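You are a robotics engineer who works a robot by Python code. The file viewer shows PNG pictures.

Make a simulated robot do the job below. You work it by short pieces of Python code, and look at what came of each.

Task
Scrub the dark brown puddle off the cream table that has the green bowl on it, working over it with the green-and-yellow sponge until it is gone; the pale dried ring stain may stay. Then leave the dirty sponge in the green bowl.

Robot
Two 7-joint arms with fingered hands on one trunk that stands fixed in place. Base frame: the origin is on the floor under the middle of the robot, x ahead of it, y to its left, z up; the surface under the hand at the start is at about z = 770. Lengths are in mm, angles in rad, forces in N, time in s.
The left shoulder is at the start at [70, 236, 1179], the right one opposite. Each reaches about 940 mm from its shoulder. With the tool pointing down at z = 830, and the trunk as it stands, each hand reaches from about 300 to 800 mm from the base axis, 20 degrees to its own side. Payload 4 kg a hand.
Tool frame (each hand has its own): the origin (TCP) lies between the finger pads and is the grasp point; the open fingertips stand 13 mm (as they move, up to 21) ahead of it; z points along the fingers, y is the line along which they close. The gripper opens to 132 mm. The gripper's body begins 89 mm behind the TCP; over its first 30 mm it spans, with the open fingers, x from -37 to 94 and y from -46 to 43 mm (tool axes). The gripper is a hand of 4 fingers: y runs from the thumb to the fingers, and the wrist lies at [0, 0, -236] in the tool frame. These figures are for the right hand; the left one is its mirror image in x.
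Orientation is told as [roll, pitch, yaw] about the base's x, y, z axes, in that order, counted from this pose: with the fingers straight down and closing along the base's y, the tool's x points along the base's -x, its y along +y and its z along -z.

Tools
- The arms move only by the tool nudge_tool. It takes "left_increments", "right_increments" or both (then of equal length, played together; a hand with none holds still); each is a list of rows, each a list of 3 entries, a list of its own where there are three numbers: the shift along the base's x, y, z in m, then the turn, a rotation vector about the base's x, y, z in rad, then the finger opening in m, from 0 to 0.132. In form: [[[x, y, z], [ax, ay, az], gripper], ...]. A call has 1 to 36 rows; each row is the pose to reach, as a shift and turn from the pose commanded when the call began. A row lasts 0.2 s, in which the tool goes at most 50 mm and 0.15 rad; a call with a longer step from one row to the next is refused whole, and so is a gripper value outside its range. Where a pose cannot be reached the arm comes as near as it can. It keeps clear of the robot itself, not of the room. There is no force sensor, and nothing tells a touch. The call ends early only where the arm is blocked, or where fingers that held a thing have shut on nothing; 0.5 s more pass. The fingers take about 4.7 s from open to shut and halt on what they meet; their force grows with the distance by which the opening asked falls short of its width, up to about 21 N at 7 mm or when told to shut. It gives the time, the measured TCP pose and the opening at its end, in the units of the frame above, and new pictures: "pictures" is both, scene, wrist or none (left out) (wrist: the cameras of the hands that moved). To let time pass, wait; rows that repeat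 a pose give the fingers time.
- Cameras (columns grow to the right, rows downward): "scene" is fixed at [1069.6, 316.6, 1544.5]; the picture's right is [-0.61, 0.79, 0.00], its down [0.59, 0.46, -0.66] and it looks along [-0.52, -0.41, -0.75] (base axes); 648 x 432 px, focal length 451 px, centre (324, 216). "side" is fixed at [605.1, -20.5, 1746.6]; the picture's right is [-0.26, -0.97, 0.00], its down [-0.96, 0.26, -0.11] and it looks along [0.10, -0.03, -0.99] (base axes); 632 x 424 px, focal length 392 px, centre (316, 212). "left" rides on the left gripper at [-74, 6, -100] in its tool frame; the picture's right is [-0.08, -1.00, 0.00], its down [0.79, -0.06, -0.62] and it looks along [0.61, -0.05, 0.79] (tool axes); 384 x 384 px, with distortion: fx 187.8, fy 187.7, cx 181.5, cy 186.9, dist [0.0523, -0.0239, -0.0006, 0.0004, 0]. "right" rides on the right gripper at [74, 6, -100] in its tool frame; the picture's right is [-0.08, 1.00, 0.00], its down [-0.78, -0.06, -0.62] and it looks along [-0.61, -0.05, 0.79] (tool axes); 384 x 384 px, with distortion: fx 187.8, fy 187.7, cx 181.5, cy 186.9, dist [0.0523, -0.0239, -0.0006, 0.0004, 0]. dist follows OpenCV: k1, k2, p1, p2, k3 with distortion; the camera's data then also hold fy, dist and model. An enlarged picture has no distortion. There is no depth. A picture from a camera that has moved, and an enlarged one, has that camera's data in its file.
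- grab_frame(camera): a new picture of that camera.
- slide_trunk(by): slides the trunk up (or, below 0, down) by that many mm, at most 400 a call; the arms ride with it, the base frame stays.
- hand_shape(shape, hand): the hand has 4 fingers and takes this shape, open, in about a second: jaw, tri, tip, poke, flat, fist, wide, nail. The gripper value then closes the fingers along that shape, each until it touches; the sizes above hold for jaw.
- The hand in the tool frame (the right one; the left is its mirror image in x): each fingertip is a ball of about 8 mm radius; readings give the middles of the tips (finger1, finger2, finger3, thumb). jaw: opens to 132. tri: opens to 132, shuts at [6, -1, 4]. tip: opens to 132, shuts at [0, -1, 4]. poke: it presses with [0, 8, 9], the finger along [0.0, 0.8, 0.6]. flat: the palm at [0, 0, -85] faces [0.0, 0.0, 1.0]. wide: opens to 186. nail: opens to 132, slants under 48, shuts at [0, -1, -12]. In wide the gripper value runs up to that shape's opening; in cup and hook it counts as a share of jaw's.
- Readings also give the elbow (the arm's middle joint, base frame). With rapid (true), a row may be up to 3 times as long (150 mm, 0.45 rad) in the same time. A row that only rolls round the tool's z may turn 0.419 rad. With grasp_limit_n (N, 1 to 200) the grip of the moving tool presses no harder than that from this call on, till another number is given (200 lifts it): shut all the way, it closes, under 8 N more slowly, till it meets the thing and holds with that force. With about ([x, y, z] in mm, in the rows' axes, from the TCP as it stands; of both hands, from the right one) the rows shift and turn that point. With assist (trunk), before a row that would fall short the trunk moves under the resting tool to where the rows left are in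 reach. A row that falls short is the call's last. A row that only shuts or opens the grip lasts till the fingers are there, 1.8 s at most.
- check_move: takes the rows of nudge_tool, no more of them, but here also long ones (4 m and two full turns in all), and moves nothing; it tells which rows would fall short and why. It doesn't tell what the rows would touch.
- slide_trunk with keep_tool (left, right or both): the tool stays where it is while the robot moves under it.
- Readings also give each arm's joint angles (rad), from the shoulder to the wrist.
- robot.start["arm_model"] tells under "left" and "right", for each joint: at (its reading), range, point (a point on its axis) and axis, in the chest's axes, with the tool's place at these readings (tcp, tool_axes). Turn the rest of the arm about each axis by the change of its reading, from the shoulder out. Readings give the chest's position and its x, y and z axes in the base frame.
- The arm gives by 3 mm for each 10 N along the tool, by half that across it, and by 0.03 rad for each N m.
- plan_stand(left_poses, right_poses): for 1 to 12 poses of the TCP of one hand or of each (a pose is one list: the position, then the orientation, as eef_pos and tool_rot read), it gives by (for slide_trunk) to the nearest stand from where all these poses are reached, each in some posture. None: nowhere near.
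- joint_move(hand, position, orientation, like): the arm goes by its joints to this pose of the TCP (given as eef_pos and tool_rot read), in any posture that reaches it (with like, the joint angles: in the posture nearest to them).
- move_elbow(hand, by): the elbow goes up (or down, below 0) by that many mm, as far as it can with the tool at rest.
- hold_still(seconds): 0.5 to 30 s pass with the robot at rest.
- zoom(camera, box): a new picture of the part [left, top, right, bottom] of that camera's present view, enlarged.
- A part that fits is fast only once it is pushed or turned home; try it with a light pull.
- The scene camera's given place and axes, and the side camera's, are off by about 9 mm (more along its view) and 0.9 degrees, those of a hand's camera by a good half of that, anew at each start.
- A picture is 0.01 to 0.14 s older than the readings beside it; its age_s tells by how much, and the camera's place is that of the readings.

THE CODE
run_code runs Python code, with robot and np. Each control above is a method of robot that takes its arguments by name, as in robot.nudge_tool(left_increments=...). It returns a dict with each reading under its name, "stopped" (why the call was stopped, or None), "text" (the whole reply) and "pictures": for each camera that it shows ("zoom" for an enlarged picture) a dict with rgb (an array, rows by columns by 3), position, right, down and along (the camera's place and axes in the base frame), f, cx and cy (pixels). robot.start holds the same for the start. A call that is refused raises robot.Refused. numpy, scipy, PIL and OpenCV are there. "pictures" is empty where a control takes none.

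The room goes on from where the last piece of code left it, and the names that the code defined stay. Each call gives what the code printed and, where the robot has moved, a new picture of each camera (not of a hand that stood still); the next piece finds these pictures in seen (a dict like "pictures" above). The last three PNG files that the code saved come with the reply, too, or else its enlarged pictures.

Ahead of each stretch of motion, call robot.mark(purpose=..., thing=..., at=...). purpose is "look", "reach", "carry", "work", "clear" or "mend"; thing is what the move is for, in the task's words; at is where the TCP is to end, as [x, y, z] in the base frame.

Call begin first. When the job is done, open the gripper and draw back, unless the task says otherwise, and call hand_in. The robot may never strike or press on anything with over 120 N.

Request:
begin()

```text
The code runs in /workdir/runs/start0.
clock: 0.0
left_eef_pos: [540.0, 149.3, 1094.3]
left_tool_rot: [0.001, 0.002, 0.0]
left_width: 131.9
left_shape: jaw
left_fingertips: [[-23.3, 73.7, 4.9], [-0.3, 74.3, 5.2], [22.9, 74.3, 5.8], [-0.5, -76.3, 3.9]]
left_joint angles: [2.334, 0.408, -2.023, 1.595, -1.461, 0.682, -2.079]
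left_elbow: [317.1, 350.0, 1397.9]
right_eef_pos: [496.5, -235.7, 1123.5]
right_tool_rot: [0.002, 0.001, 0.001]
right_width: 131.8
right_shape: jaw
right_fingertips: [[22.6, 74.6, 4.3], [-0.4, 74.1, 5.3], [-23.2, 74.4, 5.2], [0.1, -74.5, 4.3]]
right_joint angles: [-0.572, 2.553, 0.927, 1.778, -1.433, 0.766, 0.976]
right_elbow: [249.6, -407.3, 1423.3]
trunk travel left (down, up): [-658.0, 282.0]
chest position: [5.4, -0.3, 1178.7]
chest axes: [[1.0, 0.0, -0.0035], [0.0, 1.0, 0.0003], [0.0035, -0.0003, 1.0]]
at 0 s; pictures: scene, right, left, side
```

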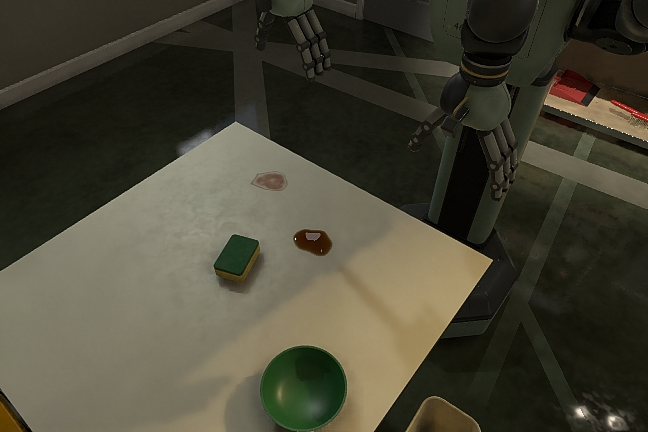

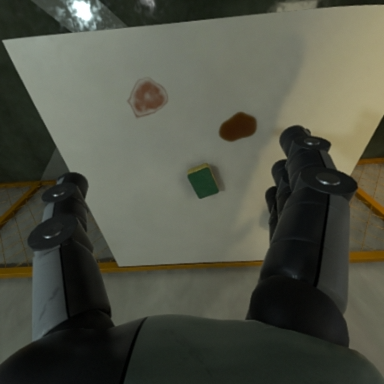

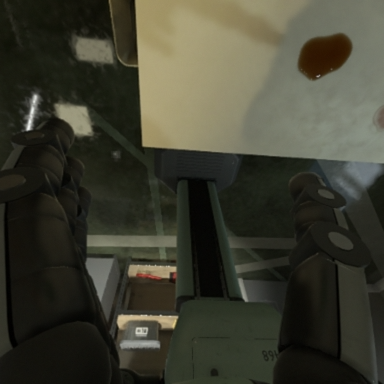

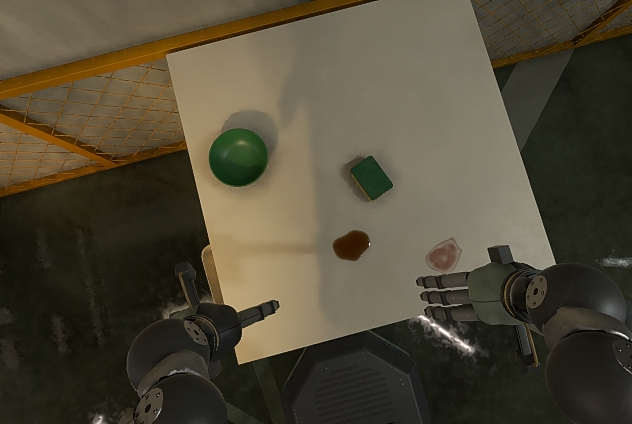

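```python
from PIL import Image
S=robot.start
print(S.keys())
for k,p in S['pictures'].items():
    print(k,{a:b for a,b in p.items() if a!='rgb'})
print(S['arm_model'])
z1=robot.zoom(camera='scene',box=[190,210,350,310])
z2=robot.zoom(camera='side',box=[300,140,450,280])
z3=robot.zoom(camera='right',box=[160,90,280,210])
for z in (z1,z2,z3):
    p=z['pictures']['zoom'];print(p['rgb'].shape,{a:b for a,b in p.items() if a!='rgb'})
```

```text
dict_keys(['stopped', 'text', 'clock', 'left_eef_pos', 'left_tool_rot', 'left_width', 'left_shape', 'left_fingertips', 'left_joint angles', 'left_elbow', 'right_eef_pos', 'right_tool_rot', 'right_width', 'right_shape', 'right_fingertips', 'right_joint angles', 'right_elbow', 'trunk travel left (down, up)', 'chest position', 'chest axes', 'pictures', 'arm_model'])
scene {'position': array([1069.6,  316.6, 1544.5]), 'right': array([-0.6148,  0.7887,  0.    ]), 'down': array([ 0.5908,  0.4606, -0.6624]), 'along': array([-0.5224, -0.4073, -0.7491]), 'f': 451.1, 'cx': 324.0, 'cy': 216.0, 'age_s': 0.057}
right {'position': array([ 421.8, -231.8, 1223.6]), 'right': array([ 7.65e-02,  9.97e-01, -7.00e-04]), 'down': array([ 0.7866, -0.0599,  0.6145]), 'along': array([ 0.6126, -0.0475, -0.7889]), 'f': 187.8, 'cx': 181.5, 'cy': 186.9, 'fy': 187.7, 'dist': array([ 0.0523, -0.0239, -0.0006,  0.0004,  0.    ]), 'model': 'radial', 'age_s': 0.047}
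left {'position': array([ 614.3,  155.4, 1195.5]), 'right': array([ 7.79e-02, -9.97e-01,  5.00e-04]), 'down': array([-0.7837, -0.061 ,  0.6181]), 'along': array([-0.6163, -0.0486, -0.7861]), 'f': 187.8, 'cx': 181.5, 'cy': 186.9, 'fy': 187.7, 'dist': array([ 0.0523, -0.0239, -0.0006,  0.0004,  0.    ]), 'model': 'radial', 'age_s': 0.034}
side {'position': array([ 605.1,  -20.5, 1746.6]), 'right': array([-0.2586, -0.966 ,  0.    ]), 'down': array([-0.9603,  0.2571, -0.1083]), 'along': array([ 0.1046, -0.028 , -0.9941]), 'f': 392.3, 'cx': 316.0, 'cy': 212.0, 'age_s': 0.052}
{'left': {'at': [2.33351, 0.40876, -2.02249, 1.59488, -1.46084, 0.6826, -2.07816], 'range': [[-1.15192, 2.96706], [-0.40143, 2.56563], [-2.56563, 2.56563], [0.03491, 2.51327], [-1.46608, 1.46608], [-2.00713, 2.00713], [-3.00197, 3.00197]], 'point': [[65.9, 162.6, 0.5], [65.9, 235.9, 0.4], [134.8, 277.3, 66.7], [313.1, 348.1, 219.3], [486.8, 126.1, 216.4], [530.4, 150.1, 155.7], [530.7, 150.1, 100.8]], 'axis': [[0.0, -1.0, 0.0003], [-0.6934, 0.0002, 0.7205], [-0.6612, -0.3977, -0.6362], [0.4989, 0.4003, -0.7687], [-0.6744, -0.3778, -0.6344], [-0.4863, 0.8738, -0.0033], [-0.0056, 0.0006, 1.0]], 'slides': [False, False, False, False, False, False, False], 'tcp': [531.7, 149.9, -80.6], 'tool_axes': [[-1.0, -0.0005, -0.0056], [-0.0005, 1.0, -0.0006], [0.0056, -0.0006, -1.0]]}, 'right': {'at': [-0.57177, 2.55411, 0.92712, 1.77849, -1.43239, 0.7669, 0.97512], 'range': [[-1.15192, 2.96706], [-0.40143, 2.56563], [-2.56563, 2.56563], [0.03491, 2.51327], [-1.46608, 1.46608], [-2.00713, 2.00713], [-3.00197, 3.00197]], 'point': [[65.9, -161.9, 0.6], [65.9, -235.1, 0.6], [112.6, -292.9, 73.7], [244.8, -406.7, 245.9], [441.6, -204.8, 241.1], [487.0, -235.4, 184.8], [487.3, -235.4, 129.8]], 'axis': [[0.0, -1.0, 0.0003],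 [-0.8428, 0.0002, 0.5382], [0.448, -0.554, 0.7017], [-0.4951, 0.4998, 0.7107], [0.5919, -0.4047, 0.697], [0.5616, 0.8274, 0.0035], [0.0055, 0.0005, -1.0]], 'slides': [False, False, False, False, False, False, False], 'tcp': [488.3, -235.3, -51.6], 'tool_axes': [[-1.0, 0.0007, -0.0055], [0.0007, 1.0, 0.0005], [0.0055, 0.0005, -1.0]]}}
(432, 648, 3) {'position': array([1069.6,  316.6, 1544.5]), 'right': array([-0.6148,  0.7887,  0.    ]), 'down': array([ 0.5908,  0.4606, -0.6624]), 'along': array([-0.5224, -0.4073, -0.7491]), 'f': 1827.1, 'cx': 542.7, 'cy': 37.8, 'age_s': 0.057}
(424, 632, 3) {'position': array([ 605.1,  -20.5, 1746.6]), 'right': array([-0.2586, -0.966 ,  0.    ]), 'down': array([-0.9603,  0.2571, -0.1083]), 'along': array([ 0.1046, -0.028 , -0.9941]), 'f': 1188.0, 'cx': 137.3, 'cy': 218.1, 'age_s': 0.052}
(384, 384, 3) {'position': array([ 421.8, -231.8, 1223.6]), 'right': array([ 7.65e-02,  9.97e-01, -7.00e-04]), 'down': array([ 0.7866, -0.0599,  0.6145]), 'along': array([ 0.6126, -0.0475, -0.7889]), 'f': 607.4, 'cx': 69.3, 'cy': 309.3, 'age_s': 0.047}
at 0 s; pictures: 002_zoom.png, 003_zoom.png, 004_zoom.png
```

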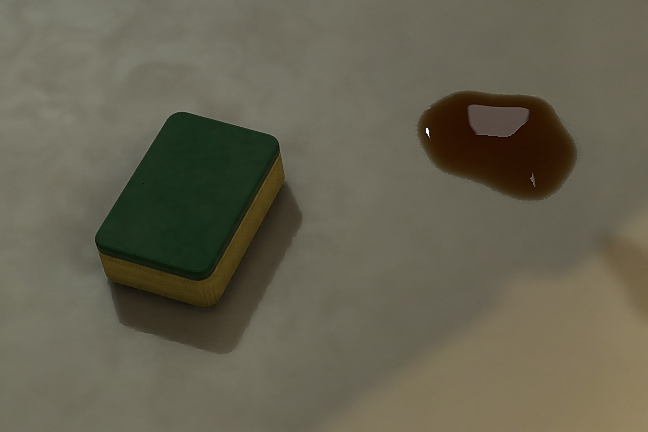

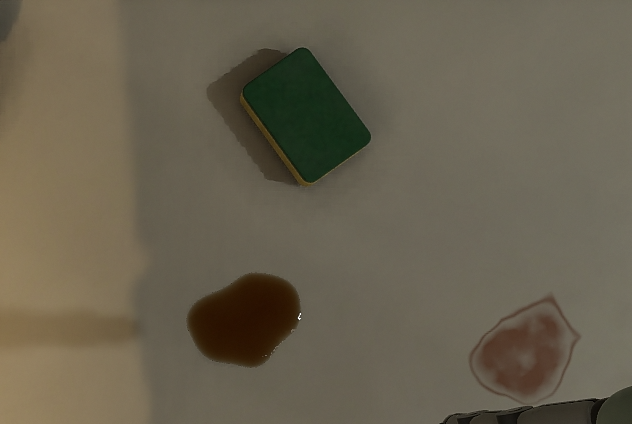

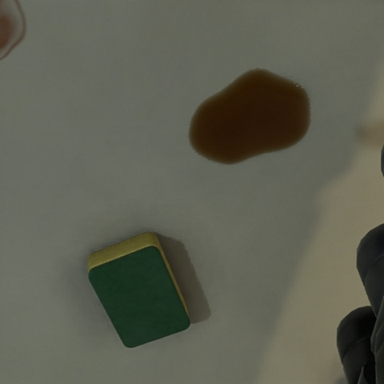

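```python
import cv2
def ray(p,u,v):
    if 'dist' in p:
        K=np.array([[p['f'],0,p['cx']],[0,p['fy'],p['cy']],[0,0,1]])
        x,y=cv2.undistortPoints(np.array([[[u,v]]],float),K,np.array(p['dist']))[0,0]
    else:
        x=(u-p['cx'])/p['f'];y=(v-p['cy'])/p['f']
    d=np.array(p['along'])+x*np.array(p['right'])+y*np.array(p['down'])
    return np.array(p['position'],float),d/np.linalg.norm(d)
def onz(p,u,v,z):
    o,d=ray(p,u,v);return o+d*(z-o[2])/d[2]
def tri(obs):
    A=np.zeros((3,3));b=np.zeros(3);R=[ray(*o) for o in obs]
    for o,d in R:
        M=np.eye(3)-np.outer(d,d);A+=M;b+=M@o
    x=np.linalg.solve(A,b)
    return x,[round(float(np.linalg.norm(np.cross(x-o,d))),1) for o,d in R]
def proj(p,X):
    d=np.array(X,float)-np.array(p['position']);x=d@p['right']/(d@p['along']);y=d@p['down']/(d@p['along'])
    if 'dist' in p:
        k1,k2,p1,p2,k3=p['dist'];r=x*x+y*y;s=1+k1*r+k2*r*r
        x,y=x*s+2*p1*x*y+p2*(r+2*x*x),y*s+p1*(r+2*y*y)+2*p2*x*y
    return np.array([p['cx']+p['f']*x,p['cy']+p['f']*y])
np.set_printoptions(precision=1,suppress=True)
Z={}
Z['sc_sp']=robot.zoom(camera='scene',box=[183,222,291,294])['pictures']['zoom']
Z['si_sp']=robot.zoom(camera='side',box=[319,142,425,213])['pictures']['zoom']
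Z['r_sp']=robot.zoom(camera='right',box=[171,149,235,213])['pictures']['zoom']
def brown(p):
    im=p['rgb'].astype(float);r,g,b=im[...,0],im[...,1],im[...,2]
    m=((b<0.45*r)&(g<0.72*r)&(r>25)).astype(np.uint8)
    cs,_=cv2.findContours(m,cv2.RETR_EXTERNAL,cv2.CHAIN_APPROX_NONE)
    return max(cs,key=cv2.contourArea)[:,0,:]
pz=[z['pictures']['zoom'] for z in (z1,z2,z3)]
cen=[]
for p in pz:
    c=brown(p);M=cv2.moments(c);cen.append((p,M['m10']/M['m00'],M['m01']/M['m00']))
    P=np.array([onz(p,u,v,770) for u,v in c]);print(P.min(0),P.max(0),P.mean(0))
print(tri(cen))
```

```text
[ 567.2 -120.8  770. ] [633.7 -35.2 770. ] [603.7 -80.  770. ]
[ 568.3 -156.4  770. ] [637.5 -67.3 770. ] [ 604.6 -111.4  770. ]
[ 568.3 -149.9  770. ] [633.8 -66.7 770. ] [ 602.3 -107.8  770. ]
(array([ 601. , -101. ,  755.2]), [17.7, 12.4, 6.5])
at 0 s; pictures: 005_zoom.png, 006_zoom.png, 007_zoom.png
```

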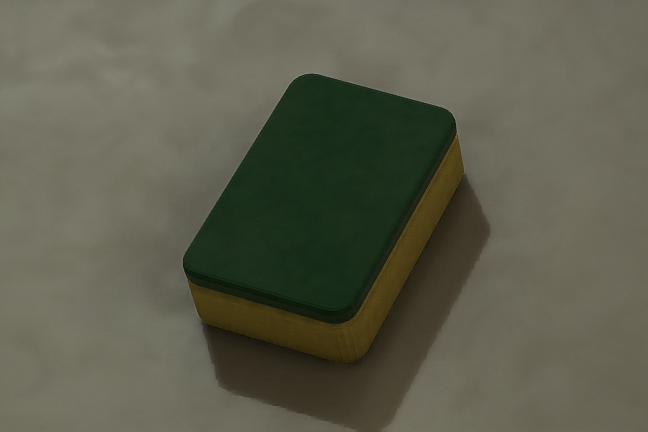

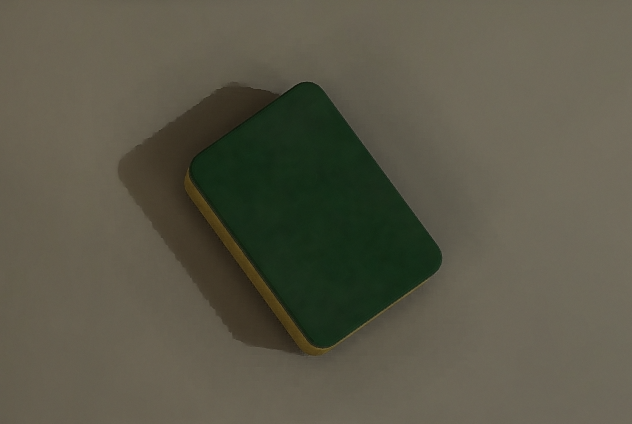

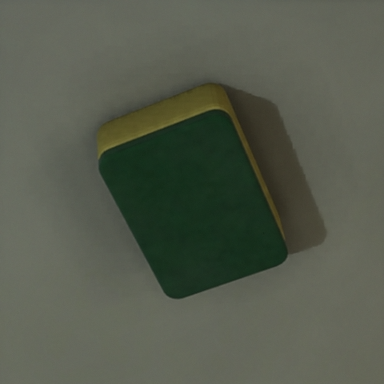

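```python
Z['l_pu']=robot.zoom(camera='left',box=[285,20,365,100])['pictures']['zoom']
Z['sc_h']=robot.zoom(camera='scene',box=[230,0,360,87])['pictures']['zoom']
Z['sc_hl']=robot.zoom(camera='scene',box=[390,110,540,210])['pictures']['zoom']
Z['si_h']=robot.zoom(camera='side',box=[400,235,560,342])['pictures']['zoom']
Z['si_hl']=robot.zoom(camera='side',box=[200,270,350,371])['pictures']['zoom']
p=Z['l_pu'];c=brown(p);M=cv2.moments(c);cen.append((p,M['m10']/M['m00'],M['m01']/M['m00']))
P=np.array([onz(p,u,v,770) for u,v in c]);print(P.min(0),P.max(0),P.mean(0))
print(tri(cen[1:]),tri(cen[2:]))
def br(im,g=0.6): return (255*(im/255.)**g).astype(np.uint8)
Image.fromarray(br(np.vstack([Z['sc_h']['rgb'],Z['sc_hl']['rgb']]))).save('a.png')
Image.fromarray(br(np.vstack([Z['si_h']['rgb'],Z['si_hl']['rgb']]))).save('b.png')
Image.fromarray(br(p['rgb'])).save('c.png')
def green(p):
    im=cv2.GaussianBlur(p['rgb'],(3,3),0).astype(float);r,g,b=im[...,0],im[...,1],im[...,2]
    m=((g>1.25*r)&(g>1.1*b)).astype(np.uint8)
    cs,_=cv2.findContours(m,cv2.RETR_EXTERNAL,cv2.CHAIN_APPROX_NONE)
    return max(cs,key=cv2.contourArea)[:,0,:]
for k in ('sc_sp','si_sp','r_sp'):
    c=green(Z[k]);P=np.array([onz(Z[k],u,v,800) for u,v in c])
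    print(k,cv2.minAreaRect(P[:,:2].astype(np.float32)))
```

```text
[ 567.9 -150.4  770. ] [635.4 -63.6 770. ] [ 604.3 -107.1  770. ]
(array([ 604. , -109.3,  767. ]), [2.6, 2.8, 1.3]) (array([ 603.8, -107.8,  767.4]), [1.6, 1.6])
sc_sp ((742.93212890625, -165.36941528320312), (94.44844055175781, 64.0369873046875), 18.924781799316406)
si_sp ((751.0394897460938, -201.2148895263672), (96.17945098876953, 65.9677963256836), 20.235673904418945)
r_sp ((745.2587890625, -194.98599243164062), (97.49783325195312, 64.27804565429688), 20.295236587524414)
at 0 s; pictures: a.png, b.png, c.png
```

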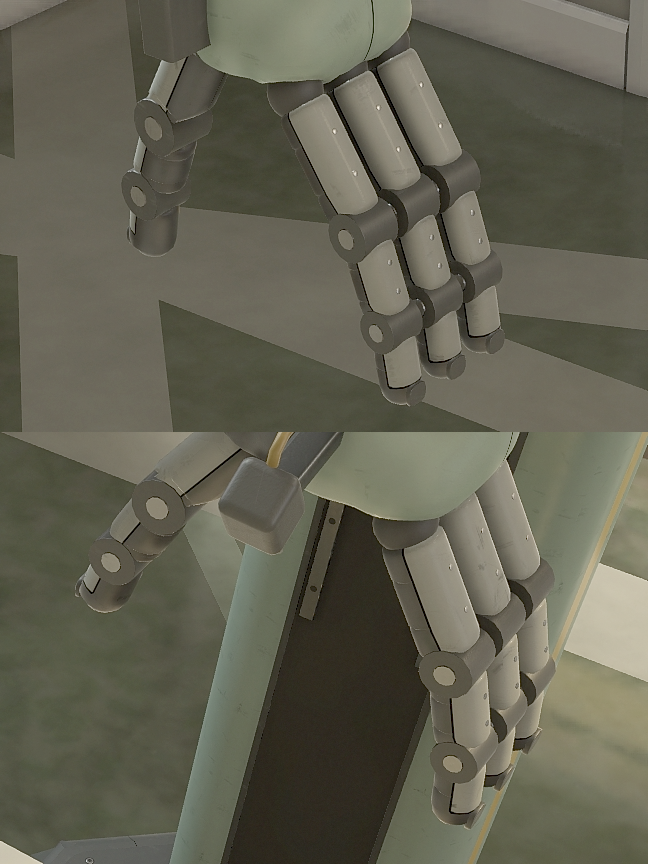

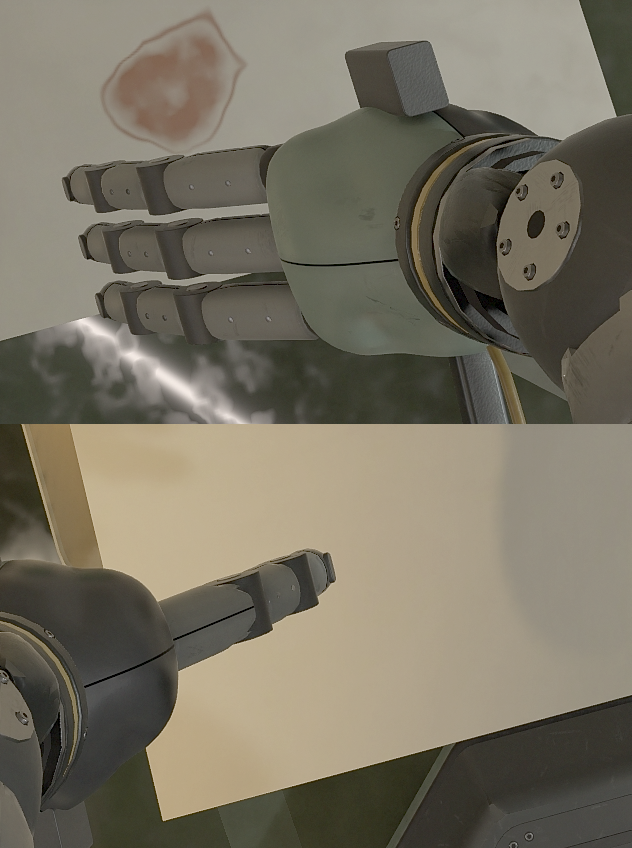

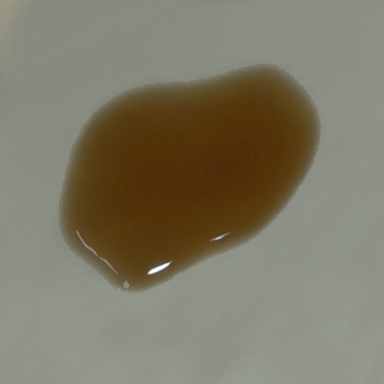

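```python
from scipy.spatial.transform import Rotation as Rot
from scipy.optimize import least_squares
R0=np.diag([-1.,1,-1])
def toolR(rpy): return Rot.from_euler('xyz',rpy).as_matrix()@R0
def tips(r,h): return np.array(r[h+'_eef_pos'])+np.array(r[h+'_fingertips'])@toolR(r[h+'_tool_rot']).T
TR=tips(S,'right');TL=tips(S,'left')
known=[('scene',Z['sc_h'],(153,235),TR[3]),('scene',Z['sc_h'],(400,384),TR[2]),('scene',Z['sc_hl'],(104,159),TL[3]),('scene',Z['sc_hl'],(453,371),TL[0]),
('side',Z['si_h'],(85,184),TR[2]),('side',Z['si_h'],(115,302),TR[0]),('side',Z['si_hl'],(312,146),TL[3])]
for c,p,uv,X in known: print(c,uv,proj(p,X))
Z['sc_b']=robot.zoom(camera='scene',box=[232,336,376,432])['pictures']['zoom']
Z['si_b']=robot.zoom(camera='side',box=[185,120,295,194])['pictures']['zoom']
# corners
cz={}
for k,cam,(u,v) in [('sc_NR','scene',(236,122)),('sc_NL','scene',(493,261)),('si_NL','side',(241,364)),('r_NR','right',(32,40)),('l_NL','left',(142,146))]:
    w,h=(54,36) if cam in('scene','side') else (32,32)
    cz[k]=robot.zoom(camera=cam,box=[u-w,v-h,u+w,v+h])['pictures']['zoom']
def pad(im): 
    o=np.zeros((432,648,3),np.uint8);o[:im.shape[0],:im.shape[1]]=im;return o
L=[pad(br(v['rgb'])) for v in cz.values()]+[np.zeros((432,648,3),np.uint8)]
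Image.fromarray(np.vstack([np.hstack(L[0:2]),np.hstack(L[2:4]),np.hstack(L[4:6])])).save('a.png')
Image.fromarray(br(Z['sc_b']['rgb'])).save('b.png');Image.fromarray(br(Z['si_b']['rgb'])).save('c.png')
```

```text
scene (153, 235) [103.8 186.5]
scene (400, 384) [359.6 337.7]
scene (104, 159) [ 77.5 120.4]
scene (453, 371) [434.1 334.3]
side (85, 184) [ 63.6 194.7]
side (115, 302) [ 96.8 308.3]
side (312, 146) [299.6 159. ]
at 0 s; pictures: a.png, b.png, c.png
```

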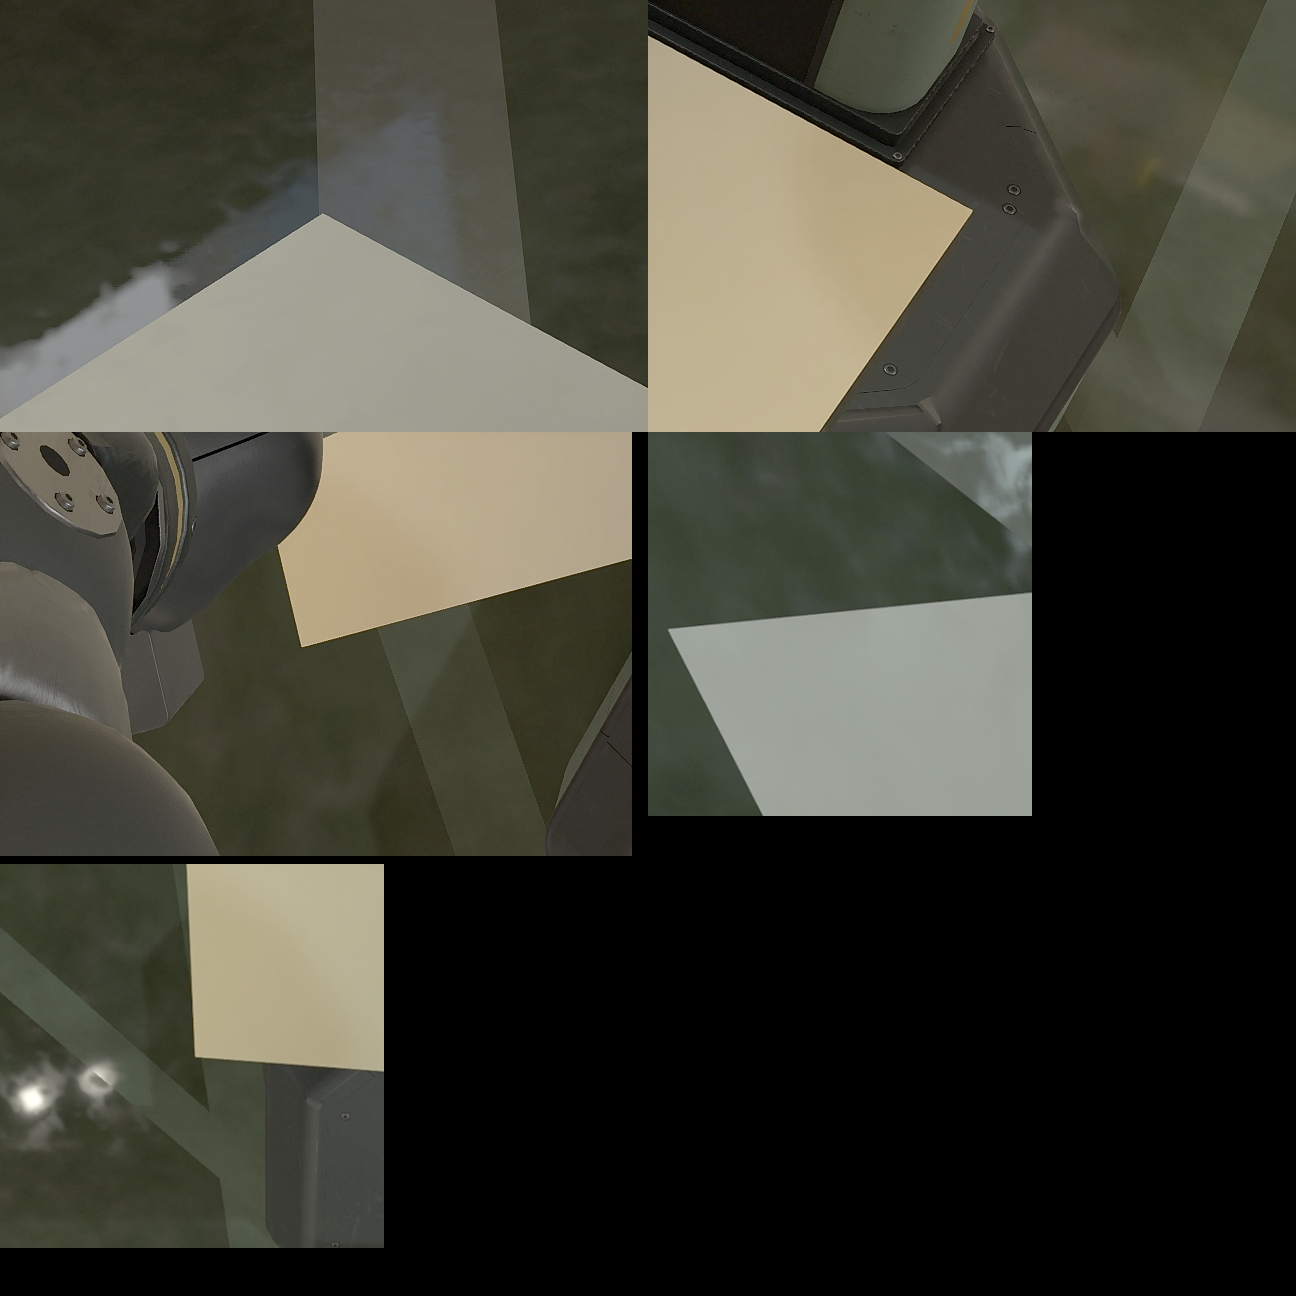

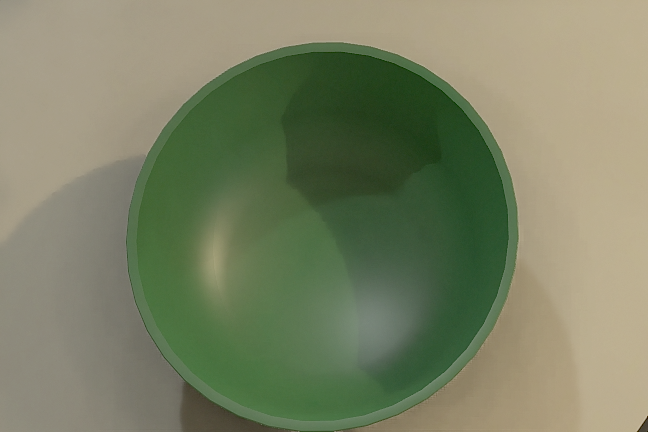

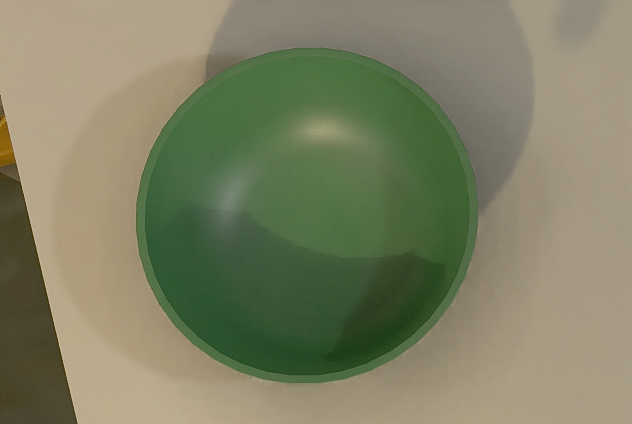

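```python
cams=['scene','side','right','left']
def corr(p,c):
    q=dict(p);R=Rot.from_rotvec(c[3:]).as_matrix()
    B=np.array([p['right'],p['down'],p['along']]).T
    q['position']=np.array(p['position'])+B@c[:3]
    B2=B@R
    q['right'],q['down'],q['along']=B2.T
    return q
# table points
tp=[[('scene',)+cen[0],('side',)+cen[1],('right',)+cen[2],('left',)+cen[3]],
[('scene',cz['sc_NR'],323,213),('right',cz['r_NR'],20,197)],
[('scene',cz['sc_NL'],325,210),('side',cz['si_NL'],301.5,215),('left',cz['l_NL'],195,193)]]
# sponge top edges: points on the straight edges
sp_edges={'sc_sp':('scene',[(240,162),(380,88)]),'si_sp':('side',[]),'r_sp':('right',[])}
gc={k:green(Z[k])[::12] for k in sp_edges}
def sd_rr(P,cx,cy,a,L,W,r):
    d=P[:,:2]-[cx,cy];c,s=np.cos(a),np.sin(a)
    q=np.abs(np.c_[d@[c,s],d@[-s,c]])-[L/2-r,W/2-r]
    return np.linalg.norm(np.maximum(q,0),axis=1)+np.minimum(q.max(1),0)-r
def res(x):
    C={c:x[6*i:6*i+6] for i,c in enumerate(cams)};zt=x[24];r=[]
    for c in cams:
        s=1 if c in('scene','side') else .55
        r+=list(C[c][:3]/(np.array([5,5,9])*s))+list(C[c][3:]/(0.010*s))
    for c,p,uv,X in known:
        r+=list((proj(corr(p,C[c]),X)-uv)/4)
    for i,ob in enumerate(tp):
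        X=[x[25+2*i],x[26+2*i],zt]
        for c,p,u,v in ob: r+=list((proj(corr(p,C[c]),X)-[u,v])/1.5)
    cx,cy,a,L,W,rr,zs,tg=x[31:39]
    for k,(c,_) in sp_edges.items():
        p=corr(Z[k],C[c])
        d=[sd_rr(np.array([onz(p,u,v,zz) for u,v in gc[k]]),cx,cy,a,L,W,rr) for zz in (zs,zs-tg/2,zs-tg)]
        r+=list(np.min(d,0)/1.0)
    r.append((tg-6)/2)
    return np.array(r)
x0=np.r_[np.zeros(24),768,604,-108,380,-600,380,230,745,-195,.35,96,64,7,800,6]
o=least_squares(res,x0);x=o.x
cov=np.linalg.inv(o.jac.T@o.jac)
with np.printoptions(precision=3): print(x[:24].reshape(4,6),x[24:],np.sqrt(np.diag(cov))[24:],o.cost)
C={c:x[6*i:6*i+6] for i,c in enumerate(cams)}
# bowl
def circ(P):
    A=np.c_[2*P[:,:2],np.ones(len(P))];s=np.linalg.lstsq(A,(P[:,:2]**2).sum(1),rcond=None)[0]
    return s[:2],np.sqrt(s[2]+s[0]**2+s[1]**2)
for zz in (810,820,830,840):
    print(zz,[circ(np.array([onz(corr(Z[k],C[c]),u,v,zz) for u,v in green(Z[k])])) for k,c in (('sc_b','scene'),('si_b','side'))])
# sponge bottom edge check
p=corr(Z['sc_sp'],C['scene'])
for uv in [(270,343),(410,268)]:
    print([ (zz,sd_rr(onz(p,*uv,zz)[None],*x[31:37]).round(1)) for zz in (764,768,772)])
```

```text
[[  1.712  -3.486 -14.479   0.01   -0.018  -0.007]
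 [ -0.567   1.59    9.971  -0.007  -0.007   0.002]
 [  2.649  -0.7    -3.979   0.003   0.002   0.006]
 [ -1.038  -0.273   8.395  -0.002  -0.003  -0.001]] [ 768.36   599.337 -101.393  395.936 -564.771  396.311  235.376  744.306
 -190.308    0.352   94.34    63.516    7.206  799.77     4.127] [2.571 1.581 1.562 2.461 3.55  2.193 1.572 1.453 1.702 0.005 0.56  0.404
 0.753 2.281 0.727] 14.075411587942343
810 [(array([871.2, 106.3]), np.float64(71.98922904697022)), (array([874.4, 108.7]), np.float64(71.74304302596033))]
820 [(array([873.9, 109.2]), np.float64(71.02636319404097)), (array([871.5, 107.3]), np.float64(70.96871137164077))]
830 [(array([876.6, 112.1]), np.float64(70.06349734110928)), (array([868.6, 105.9]), np.float64(70.1943797173316))]
840 [(array([879.3, 114.9]), np.float64(69.10063148817451)), (array([865.7, 104.5]), np.float64(69.42004806301475))]
[(764, array([-3.4])), (768, array([-1.2])), (772, array([1.1]))]
[(764, array([-2.6])), (768, array([-0.9])), (772, array([0.8]))]
at 0 s; pictures: none, as the robot has not moved
```

```python
yaw=0.352
def ori(tilt,yaw): return Rot.from_euler('xyz',[0,-np.radians(tilt),yaw])
for tilt in (30,35,40,45,50,55):
    for back in (0,15,25):
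        P=np.array([872,108,820])-back*np.array([np.cos(.4),np.sin(.4),0])
        try:
            r=robot.plan_stand(right_poses=[list(P)+[0,-np.radians(tilt),0.4]])
            print(tilt,back,r['text'][:200].replace('\n',' | '))
        except robot.Refused as e: print(tilt,back,'ref',e)
for tilt in (0,10,20,30):
    r=robot.plan_stand(right_poses=[[735,-194,800,0,-np.radians(tilt),yaw],[540,-140,800,0,-np.radians(tilt),yaw],[650,-50,800,0,-np.radians(tilt),yaw]])
    print(tilt,r['text'][:200].replace('\n',' | '))
```

```text
30 0 by: None
30 15 by: None
30 25 by: None
35 0 by: None
35 15 by: None
35 25 by: None
40 0 by: None
40 15 by: None
40 25 by: None
45 0 by: None
45 15 by: None
45 25 by: None
50 0 by: None
50 15 by: None
50 25 by: -200.0
55 0 by: None
55 15 by: -200.0
55 25 by: -200.0
0 by: -100.0
10 by: -100.0
20 by: -100.0
30 by: -100.0
at 0 s; pictures: scene, side
```

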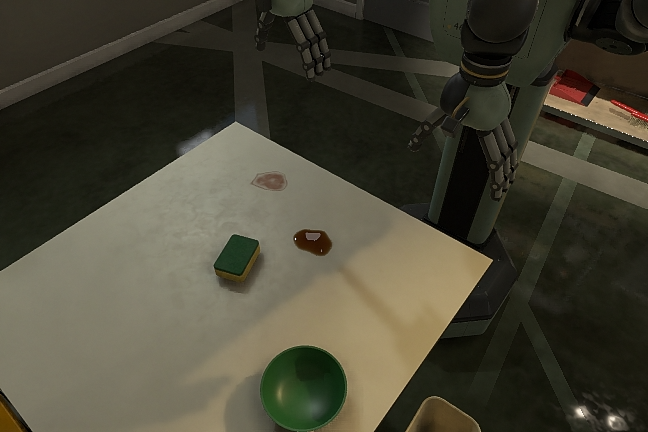

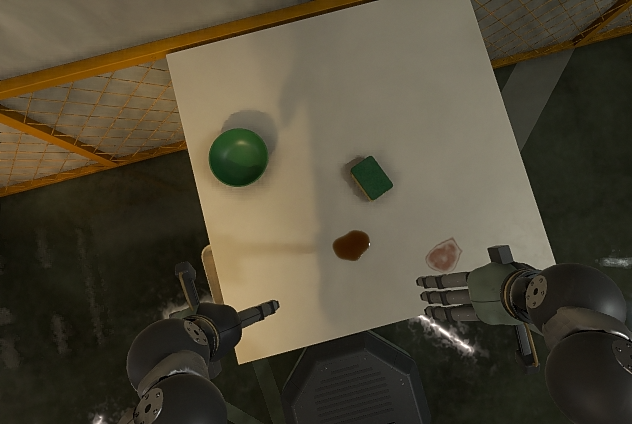

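```python
AM=S['arm_model']
CH=np.array(S['chest position']);CA=np.array(S['chest axes']).T
def fk(h,q,dz=0,pts=False):
    m=AM[h];R=np.eye(3);t=np.zeros(3);P=[]
    for i in range(7):
        p=np.array(m['point'][i]);P.append(R@p+t)
        Ri=Rot.from_rotvec(np.array(m['axis'][i])*(q[i]-m['at'][i])).as_matrix()
        t=R@(p-Ri@p)+t;R=R@Ri
    X=CA@(R@np.array(m['tcp'])+t)+CH+[0,0,dz];RR=CA@R@np.array(m['tool_axes']).T
    if pts: return np.array(P)@CA.T+CH+[0,0,dz]
    return X,RR
def ik(h,X,R,dz,q0,mar=0.03):
    rg=np.array(AM[h]['range']);q0=np.clip(q0,rg[:,0]+mar+1e-3,rg[:,1]-mar-1e-3)
    def f(q):
        x,r=fk(h,q,dz);return np.r_[x-X,300*Rot.from_matrix(r@R.T).as_rotvec(),0.3*(q-q0)]
    o=least_squares(f,q0,bounds=(rg[:,0]+mar,rg[:,1]-mar));return o.x,np.linalg.norm(o.fun[:6])
qR=np.array(S['right_joint angles']);qL=np.array(S['left_joint angles'])
np.set_printoptions(precision=2)
for tilt in (35,40,45,50):
    for back in (15,25):
        P=np.array([872,108,820])-back*np.array([np.cos(.4),np.sin(.4),0])
        print('R',tilt,back,ik('right',P,ori(tilt,.4).as_matrix()@R0,-190,qR))
for tilt in (20,25,30,35,40):
    P=np.array([872,108,820])-10*np.array([np.cos(-.16),np.sin(-.16),0])
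    print('L bowl',tilt,ik('left',P,ori(tilt,-.16).as_matrix()@R0,-160,qL),robot.plan_stand(left_poses=[list(P)+[0,-np.radians(tilt),-.16]])['text'])
    for yw in (yaw,yaw-np.pi/2):
        P=np.array([744,-190,800])-10*np.array([np.cos(yw),np.sin(yw),0])*(yw>0)
        print('   L sponge',round(yw,2),ik('left',P,ori(tilt,yw).as_matrix()@R0,-160,qL),robot.plan_stand(left_poses=[list(P)+[0,-np.radians(tilt),yw]])['text'])
```

```text
R 35 15 (array([-1.12,  2.54,  1.1 ,  1.68, -0.5 , -0.06,  0.68]), np.float64(229.40092498770952))
R 35 25 (array([-1.12,  2.54,  1.11,  1.68, -0.51, -0.07,  0.69]), np.float64(221.5907838215856))
R 40 15 (array([-1.12,  2.54,  1.08,  1.69, -0.45, -0.11,  0.67]), np.float64(220.4129130730493))
R 40 25 (array([-1.12,  2.54,  1.09,  1.7 , -0.46, -0.11,  0.67]), np.float64(212.53083420236285))
R 45 15 (array([-1.12,  2.54,  1.07,  1.7 , -0.4 , -0.15,  0.66]), np.float64(212.55060166114515))
R 45 25 (array([-1.12,  2.54,  1.07,  1.71, -0.41, -0.16,  0.66]), np.float64(204.60580805122197))
R 50 15 (array([-1.12,  2.54,  1.05,  1.72, -0.35, -0.2 ,  0.64]), np.float64(205.9289704683121))
R 50 25 (array([-1.12,  2.54,  1.05,  1.72, -0.36, -0.2 ,  0.64]), np.float64(197.9352170240987))
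L bowl 20 (array([ 1.77, -0.13, -2.54,  0.33, -0.83,  0.8 , -2.4 ]), np.float64(29.933379686683917)) by: None
   L sponge 0.35 (array([ 1.36, -0.37, -0.62,  0.53, -1.15, -1.25, -2.59]), np.float64(81.33843716591517)) by: None
   L sponge -1.22 (array([ 1.84, -0.37, -2.54,  0.54, -0.37,  0.94, -2.68]), np.float64(34.86204236539897)) by: None
L bowl 25 (array([ 1.76, -0.14, -2.54,  0.31, -0.79,  0.76, -2.38]), np.float64(12.311389663401535)) by: None
   L sponge 0.35 (array([ 1.17, -0.37, -0.6 ,  0.78, -0.74, -1.49, -2.97]), np.float64(72.63401553318943)) by: None
   L sponge -1.22 (array([ 1.8 , -0.37, -2.54,  0.48, -0.31,  0.95, -2.66]), np.float64(18.845309677966213)) by: None
L bowl 30 (array([ 1.84, -0.07, -2.52,  0.53, -0.68,  0.62, -2.26]), np.float64(0.0029214512193734945)) by: None
   L sponge 0.35 (array([ 1.17, -0.37, -0.69,  0.82, -0.68, -1.51, -2.97]), np.float64(62.036110555382514)) by: None
   L sponge -1.22 (array([ 1.76, -0.37, -2.54,  0.42, -0.25,  0.95, -2.65]), np.float64(3.8543970837314494)) by: None
L bowl 35 (array([ 1.86,  0.05, -2.3 ,  0.73, -0.73,  0.34, -2.34]), np.float64(0.0012057288470362637)) by: -100.0
   L sponge 0.35 (array([ 1.17, -0.37, -0.78,  0.83, -0.62, -1.51, -2.97]), np.float64(52.26827244937559)) by: None
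   L sponge -1.22 (array([ 1.77, -0.3 , -2.36,  0.52, -0.36,  0.82, -2.8 ]), np.float64(0.0032034822743510073)) by: None
L bowl 40 (array([ 1.88,  0.14, -2.24,  0.9 , -0.69,  0.16, -2.33]), np.float64(0.000623988587636117)) by: -100.0
   L sponge 0.35 (array([ 1.18, -0.37, -0.87,  0.84, -0.56, -1.51, -2.97]), np.float64(43.62822016631523)) by: None
   L sponge -1.22 (array([ 1.77, -0.19, -2.21,  0.67, -0.38,  0.68, -2.89]), np.float64(0.001846717778822992)) by: None
at 0 s; pictures: scene, side
```

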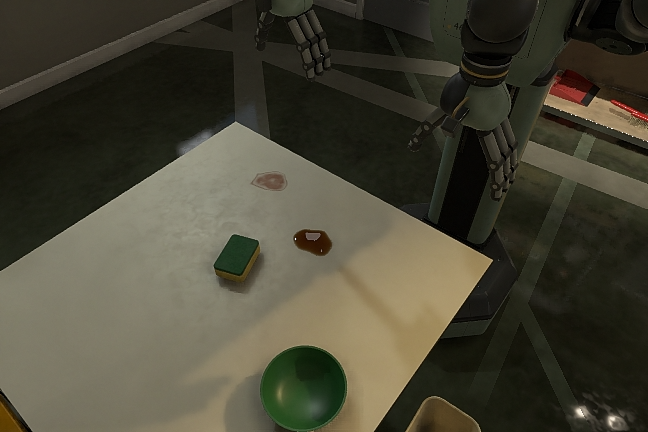

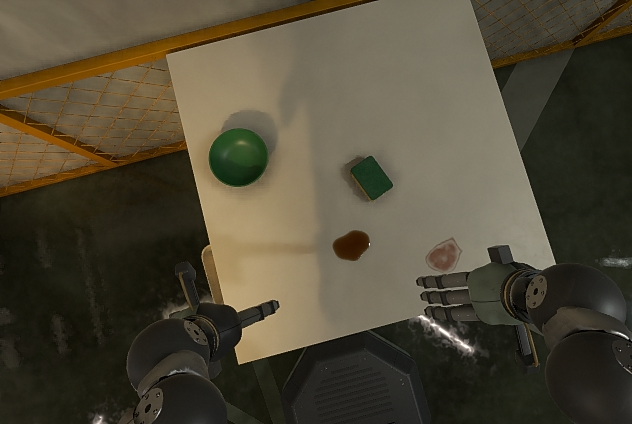

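```python
qB=np.array([2.2,0.3,-2.2,1.0,-0.9,0.5,1.0])
for tilt in (40,43,46,50):
    for back in (15,25):
        P=np.array([872,108,820])-back*np.array([np.cos(.4),np.sin(.4),0])
        print('R',tilt,back,ik('right',P,ori(tilt,.4).as_matrix()@R0,-190,qB))
rng=np.random.default_rng(0)
rg=np.array(AM['right']['range'])
Rg=ori(18,yaw).as_matrix()@R0
for name,P in (('pre',[725,-197,880]),('grasp',[732,-195,799]),('pud',[590,-105,799])):
    for q0 in (qB,np.array([2.57,0.59,-2.21,1.78,-1.43,0.77,0.98]),np.array([2.0,0.3,-2.0,1.2,-0.9,0.5,1.0])):
        q,e=ik('right',np.array(P),Rg,-190,q0);print(name,q,round(e,2),fk('right',q,-190,True)[3])
```

```text
R 40 15 (array([ 1.76, -0.37, -2.54,  0.3 , -0.54,  0.6 ,  0.94]), np.float64(5.8608259878273765))
R 40 25 (array([ 1.82, -0.34, -2.53,  0.43, -0.52,  0.56,  0.98]), np.float64(0.0027534418401226855))
R 43 15 (array([ 1.8 , -0.33, -2.5 ,  0.42, -0.5 ,  0.49,  0.96]), np.float64(0.0026284941213211093))
R 43 25 (array([ 1.84, -0.27, -2.37,  0.56, -0.57,  0.38,  0.89]), np.float64(0.0012179685489556295))
R 46 15 (array([ 1.82, -0.26, -2.35,  0.56, -0.54,  0.32,  0.88]), np.float64(0.0011270931852646277))
R 46 25 (array([ 1.86, -0.2 , -2.3 ,  0.69, -0.56,  0.24,  0.88]), np.float64(0.0006042611044282947))
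R 50 15 (array([ 1.84, -0.19, -2.29,  0.71, -0.51,  0.15,  0.87]), np.float64(0.00047841835427952096))
R 50 25 (array([ 1.87, -0.14, -2.27,  0.81, -0.51,  0.1 ,  0.88]), np.float64(0.000315003636336403))
pre [ 2.25  0.31 -2.39  1.19 -0.94  0.65  0.61] 0.0 [ 347.38 -322.1  1183.71]
pre [ 2.24  0.32 -2.35  1.18 -0.97  0.63  0.58] 0.0 [ 349.26 -324.21 1180.05]
pre [ 2.22  0.33 -2.31  1.17 -1.02  0.61  0.55] 0.0 [ 351.92 -326.96 1174.79]
grasp [ 2.13  0.34 -2.38  1.23 -0.85  0.51  0.65] 0.0 [ 367.67 -331.13 1146.  ]
grasp [ 2.11  0.35 -2.34  1.22 -0.89  0.5   0.62] 0.0 [ 369.17 -334.15 1141.21]
grasp [ 2.09  0.37 -2.29  1.21 -0.93  0.47  0.59] 0.0 [ 370.88 -337.35 1135.65]
pud [ 2.27  0.43 -2.21  1.84 -0.93  0.25  1.05] 0.0 [ 333.97 -356.72 1183.77]
pud [ 2.23  0.45 -2.15  1.83 -0.99  0.23  1.02] 0.0 [ 338.72 -363.35 1172.75]
pud [ 2.19  0.47 -2.09  1.82 -1.04  0.21  1.  ] 0.0 [ 343.11 -368.92 1162.04]
at 0 s; pictures: none, as the robot has not moved
```

```python
robot.mark(purpose='reach',thing='green-and-yellow sponge',at=[735.5,-193.6,797.5])
try:
    r=robot.joint_move(hand='right',position=[712,-202,883+190],orientation=[0,-np.radians(18),yaw],like=[2.24,0.33,-2.33,1.25,-0.97,0.6,0.62])
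    print(r['text'])
    if r['stopped'] is None and r['right_joint angles'][0]>1:
        r=robot.slide_trunk(by=-190);print(r['text'])
except robot.Refused as e: print('refused',e)
```

```text
clock: 7.3
left_eef_pos: [540.0, 149.5, 1094.3]
left_tool_rot: [0.001, 0.002, 0.0]
left_width: 131.9
left_shape: jaw
left_fingertips: [[-23.3, 73.7, 4.9], [-0.3, 74.3, 5.2], [22.9, 74.3, 5.8], [-0.5, -76.3, 3.9]]
left_joint angles: [2.335, 0.41, -2.021, 1.597, -1.463, 0.684, -2.077]
left_elbow: [317.1, 350.0, 1397.9]
right_eef_pos: [711.4, -201.3, 1073.9]
right_tool_rot: [0.002, -0.318, 0.349]
right_width: 131.8
right_shape: jaw
right_fingertips: [[22.6, 74.6, 4.3], [-0.4, 74.1, 5.3], [-23.2, 74.4, 5.2], [0.1, -74.5, 4.3]]
right_joint angles: [2.255, 0.389, -2.281, 1.262, -1.038, 0.569, 0.572]
right_elbow: [338.7, -347.5, 1372.4]
trunk travel left (down, up): [-658.0, 282.0]
chest position: [4.1, -1.0, 1178.2]
chest axes: [[1.0, 0.0, -0.0041], [0.0, 1.0, 0.0002], [0.0041, -0.0002, 1.0]]
clock: 10.2
left_eef_pos: [539.9, 149.3, 905.9]
left_tool_rot: [0.001, 0.002, 0.0]
left_width: 131.9
left_shape: jaw
left_fingertips: [[-23.3, 73.7, 4.9], [-0.3, 74.3, 5.2], [22.9, 74.3, 5.8], [-0.5, -76.3, 3.9]]
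left_joint angles: [2.335, 0.408, -2.023, 1.595, -1.461, 0.684, -2.077]
left_elbow: [320.3, 347.9, 1209.9]
right_eef_pos: [711.6, -202.6, 883.8]
right_tool_rot: [0.003, -0.315, 0.351]
right_width: 131.8
right_shape: jaw
right_fingertips: [[22.6, 74.6, 4.3], [-0.4, 74.1, 5.3], [-23.2, 74.4, 5.2], [0.1, -74.5, 4.3]]
right_joint angles: [2.258, 0.384, -2.292, 1.258, -1.03, 0.579, 0.576]
right_elbow: [338.7, -342.2, 1185.2]
trunk travel left (down, up): [-468.0, 472.0]
chest position: [4.3, -0.2, 990.4]
chest axes: [[1.0, 0.0, -0.0039], [0.0, 1.0, 0.0002], [0.0039, -0.0002, 1.0]]
at 10 s; pictures: scene, right, left, side
```

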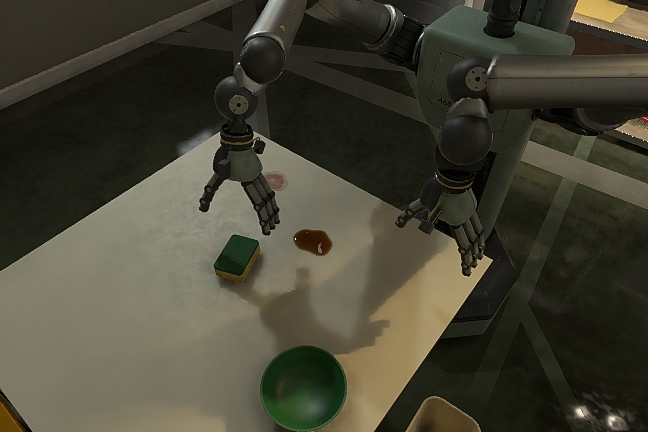

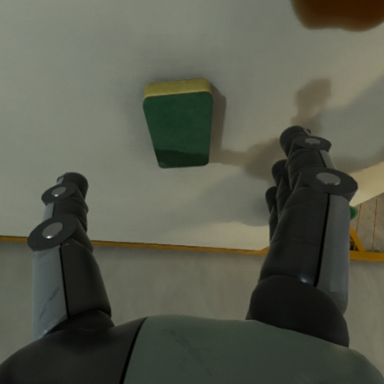

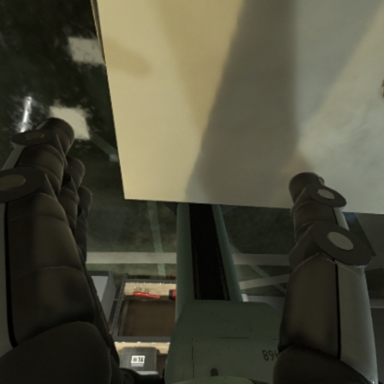

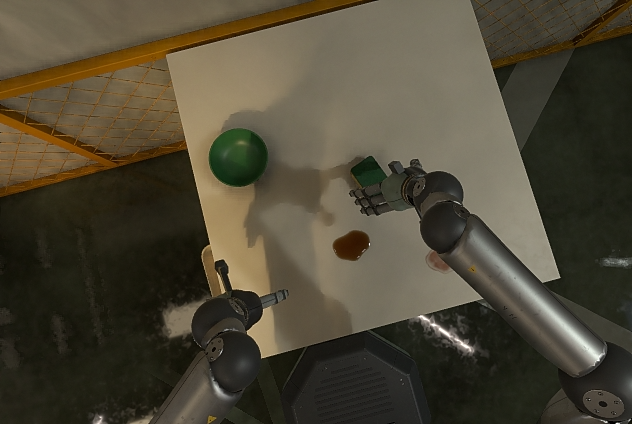

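```python
r1=r
Z['r_sp2']=robot.zoom(camera='right',box=[120,63,240,183])['pictures']['zoom']
Z['sc_h2']=robot.zoom(camera='scene',box=[180,165,300,245])['pictures']['zoom']
cz['l_NL2']=robot.zoom(camera='left',box=[92,167,156,231])['pictures']['zoom']
cz['si_NR']=robot.zoom(camera='side',box=[506,242,614,314])['pictures']['zoom']
def rrpts(cx,cy,a,L,W,r,z,n=8):
    P=[]
    for i,(sx,sy) in enumerate([(1,1),(-1,1),(-1,-1),(1,-1)]):
        for t in np.linspace(0,np.pi/2,n)+i*np.pi/2: P.append([sx*(L/2-r)+r*np.cos(t),sy*(W/2-r)+r*np.sin(t)])
    P=np.array(P)@np.array([[np.cos(a),np.sin(a)],[-np.sin(a),np.cos(a)]])+[cx,cy]
    return np.c_[P,np.full(len(P),z)]
p=corr(Z['r_sp2'],C['right']);im=cv2.resize(br(p['rgb']),None,fx=2,fy=2)
for zz in (x[37],x[24]):
    cv2.polylines(im,[np.array([proj(p,X)*2 for X in rrpts(*x[31:37],zz)]).round().astype(np.int32)],True,(255,0,0),1)
Image.fromarray(im).save('a.png')
p=corr(Z['sc_h2'],C['scene']);im=br(p['rgb']).copy()
for X in tips(r1,'right'):
    u=proj(p,X);print(u);cv2.circle(im,tuple(u.round().astype(int)),int(8*p['f']/((X-p['position'])@p['along'])),(255,0,0),1)
Image.fromarray(im).save('b.png')
Image.fromarray(np.hstack([pad(br(cz['l_NL2']['rgb'])),pad(br(cz['si_NR']['rgb']))])).save('c.png')
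```

```text
[518.26 298.78]
[492.06 330.15]
[467.09 360.54]
[134.43 235.19]
at 10 s; pictures: a.png, b.png, c.png
```

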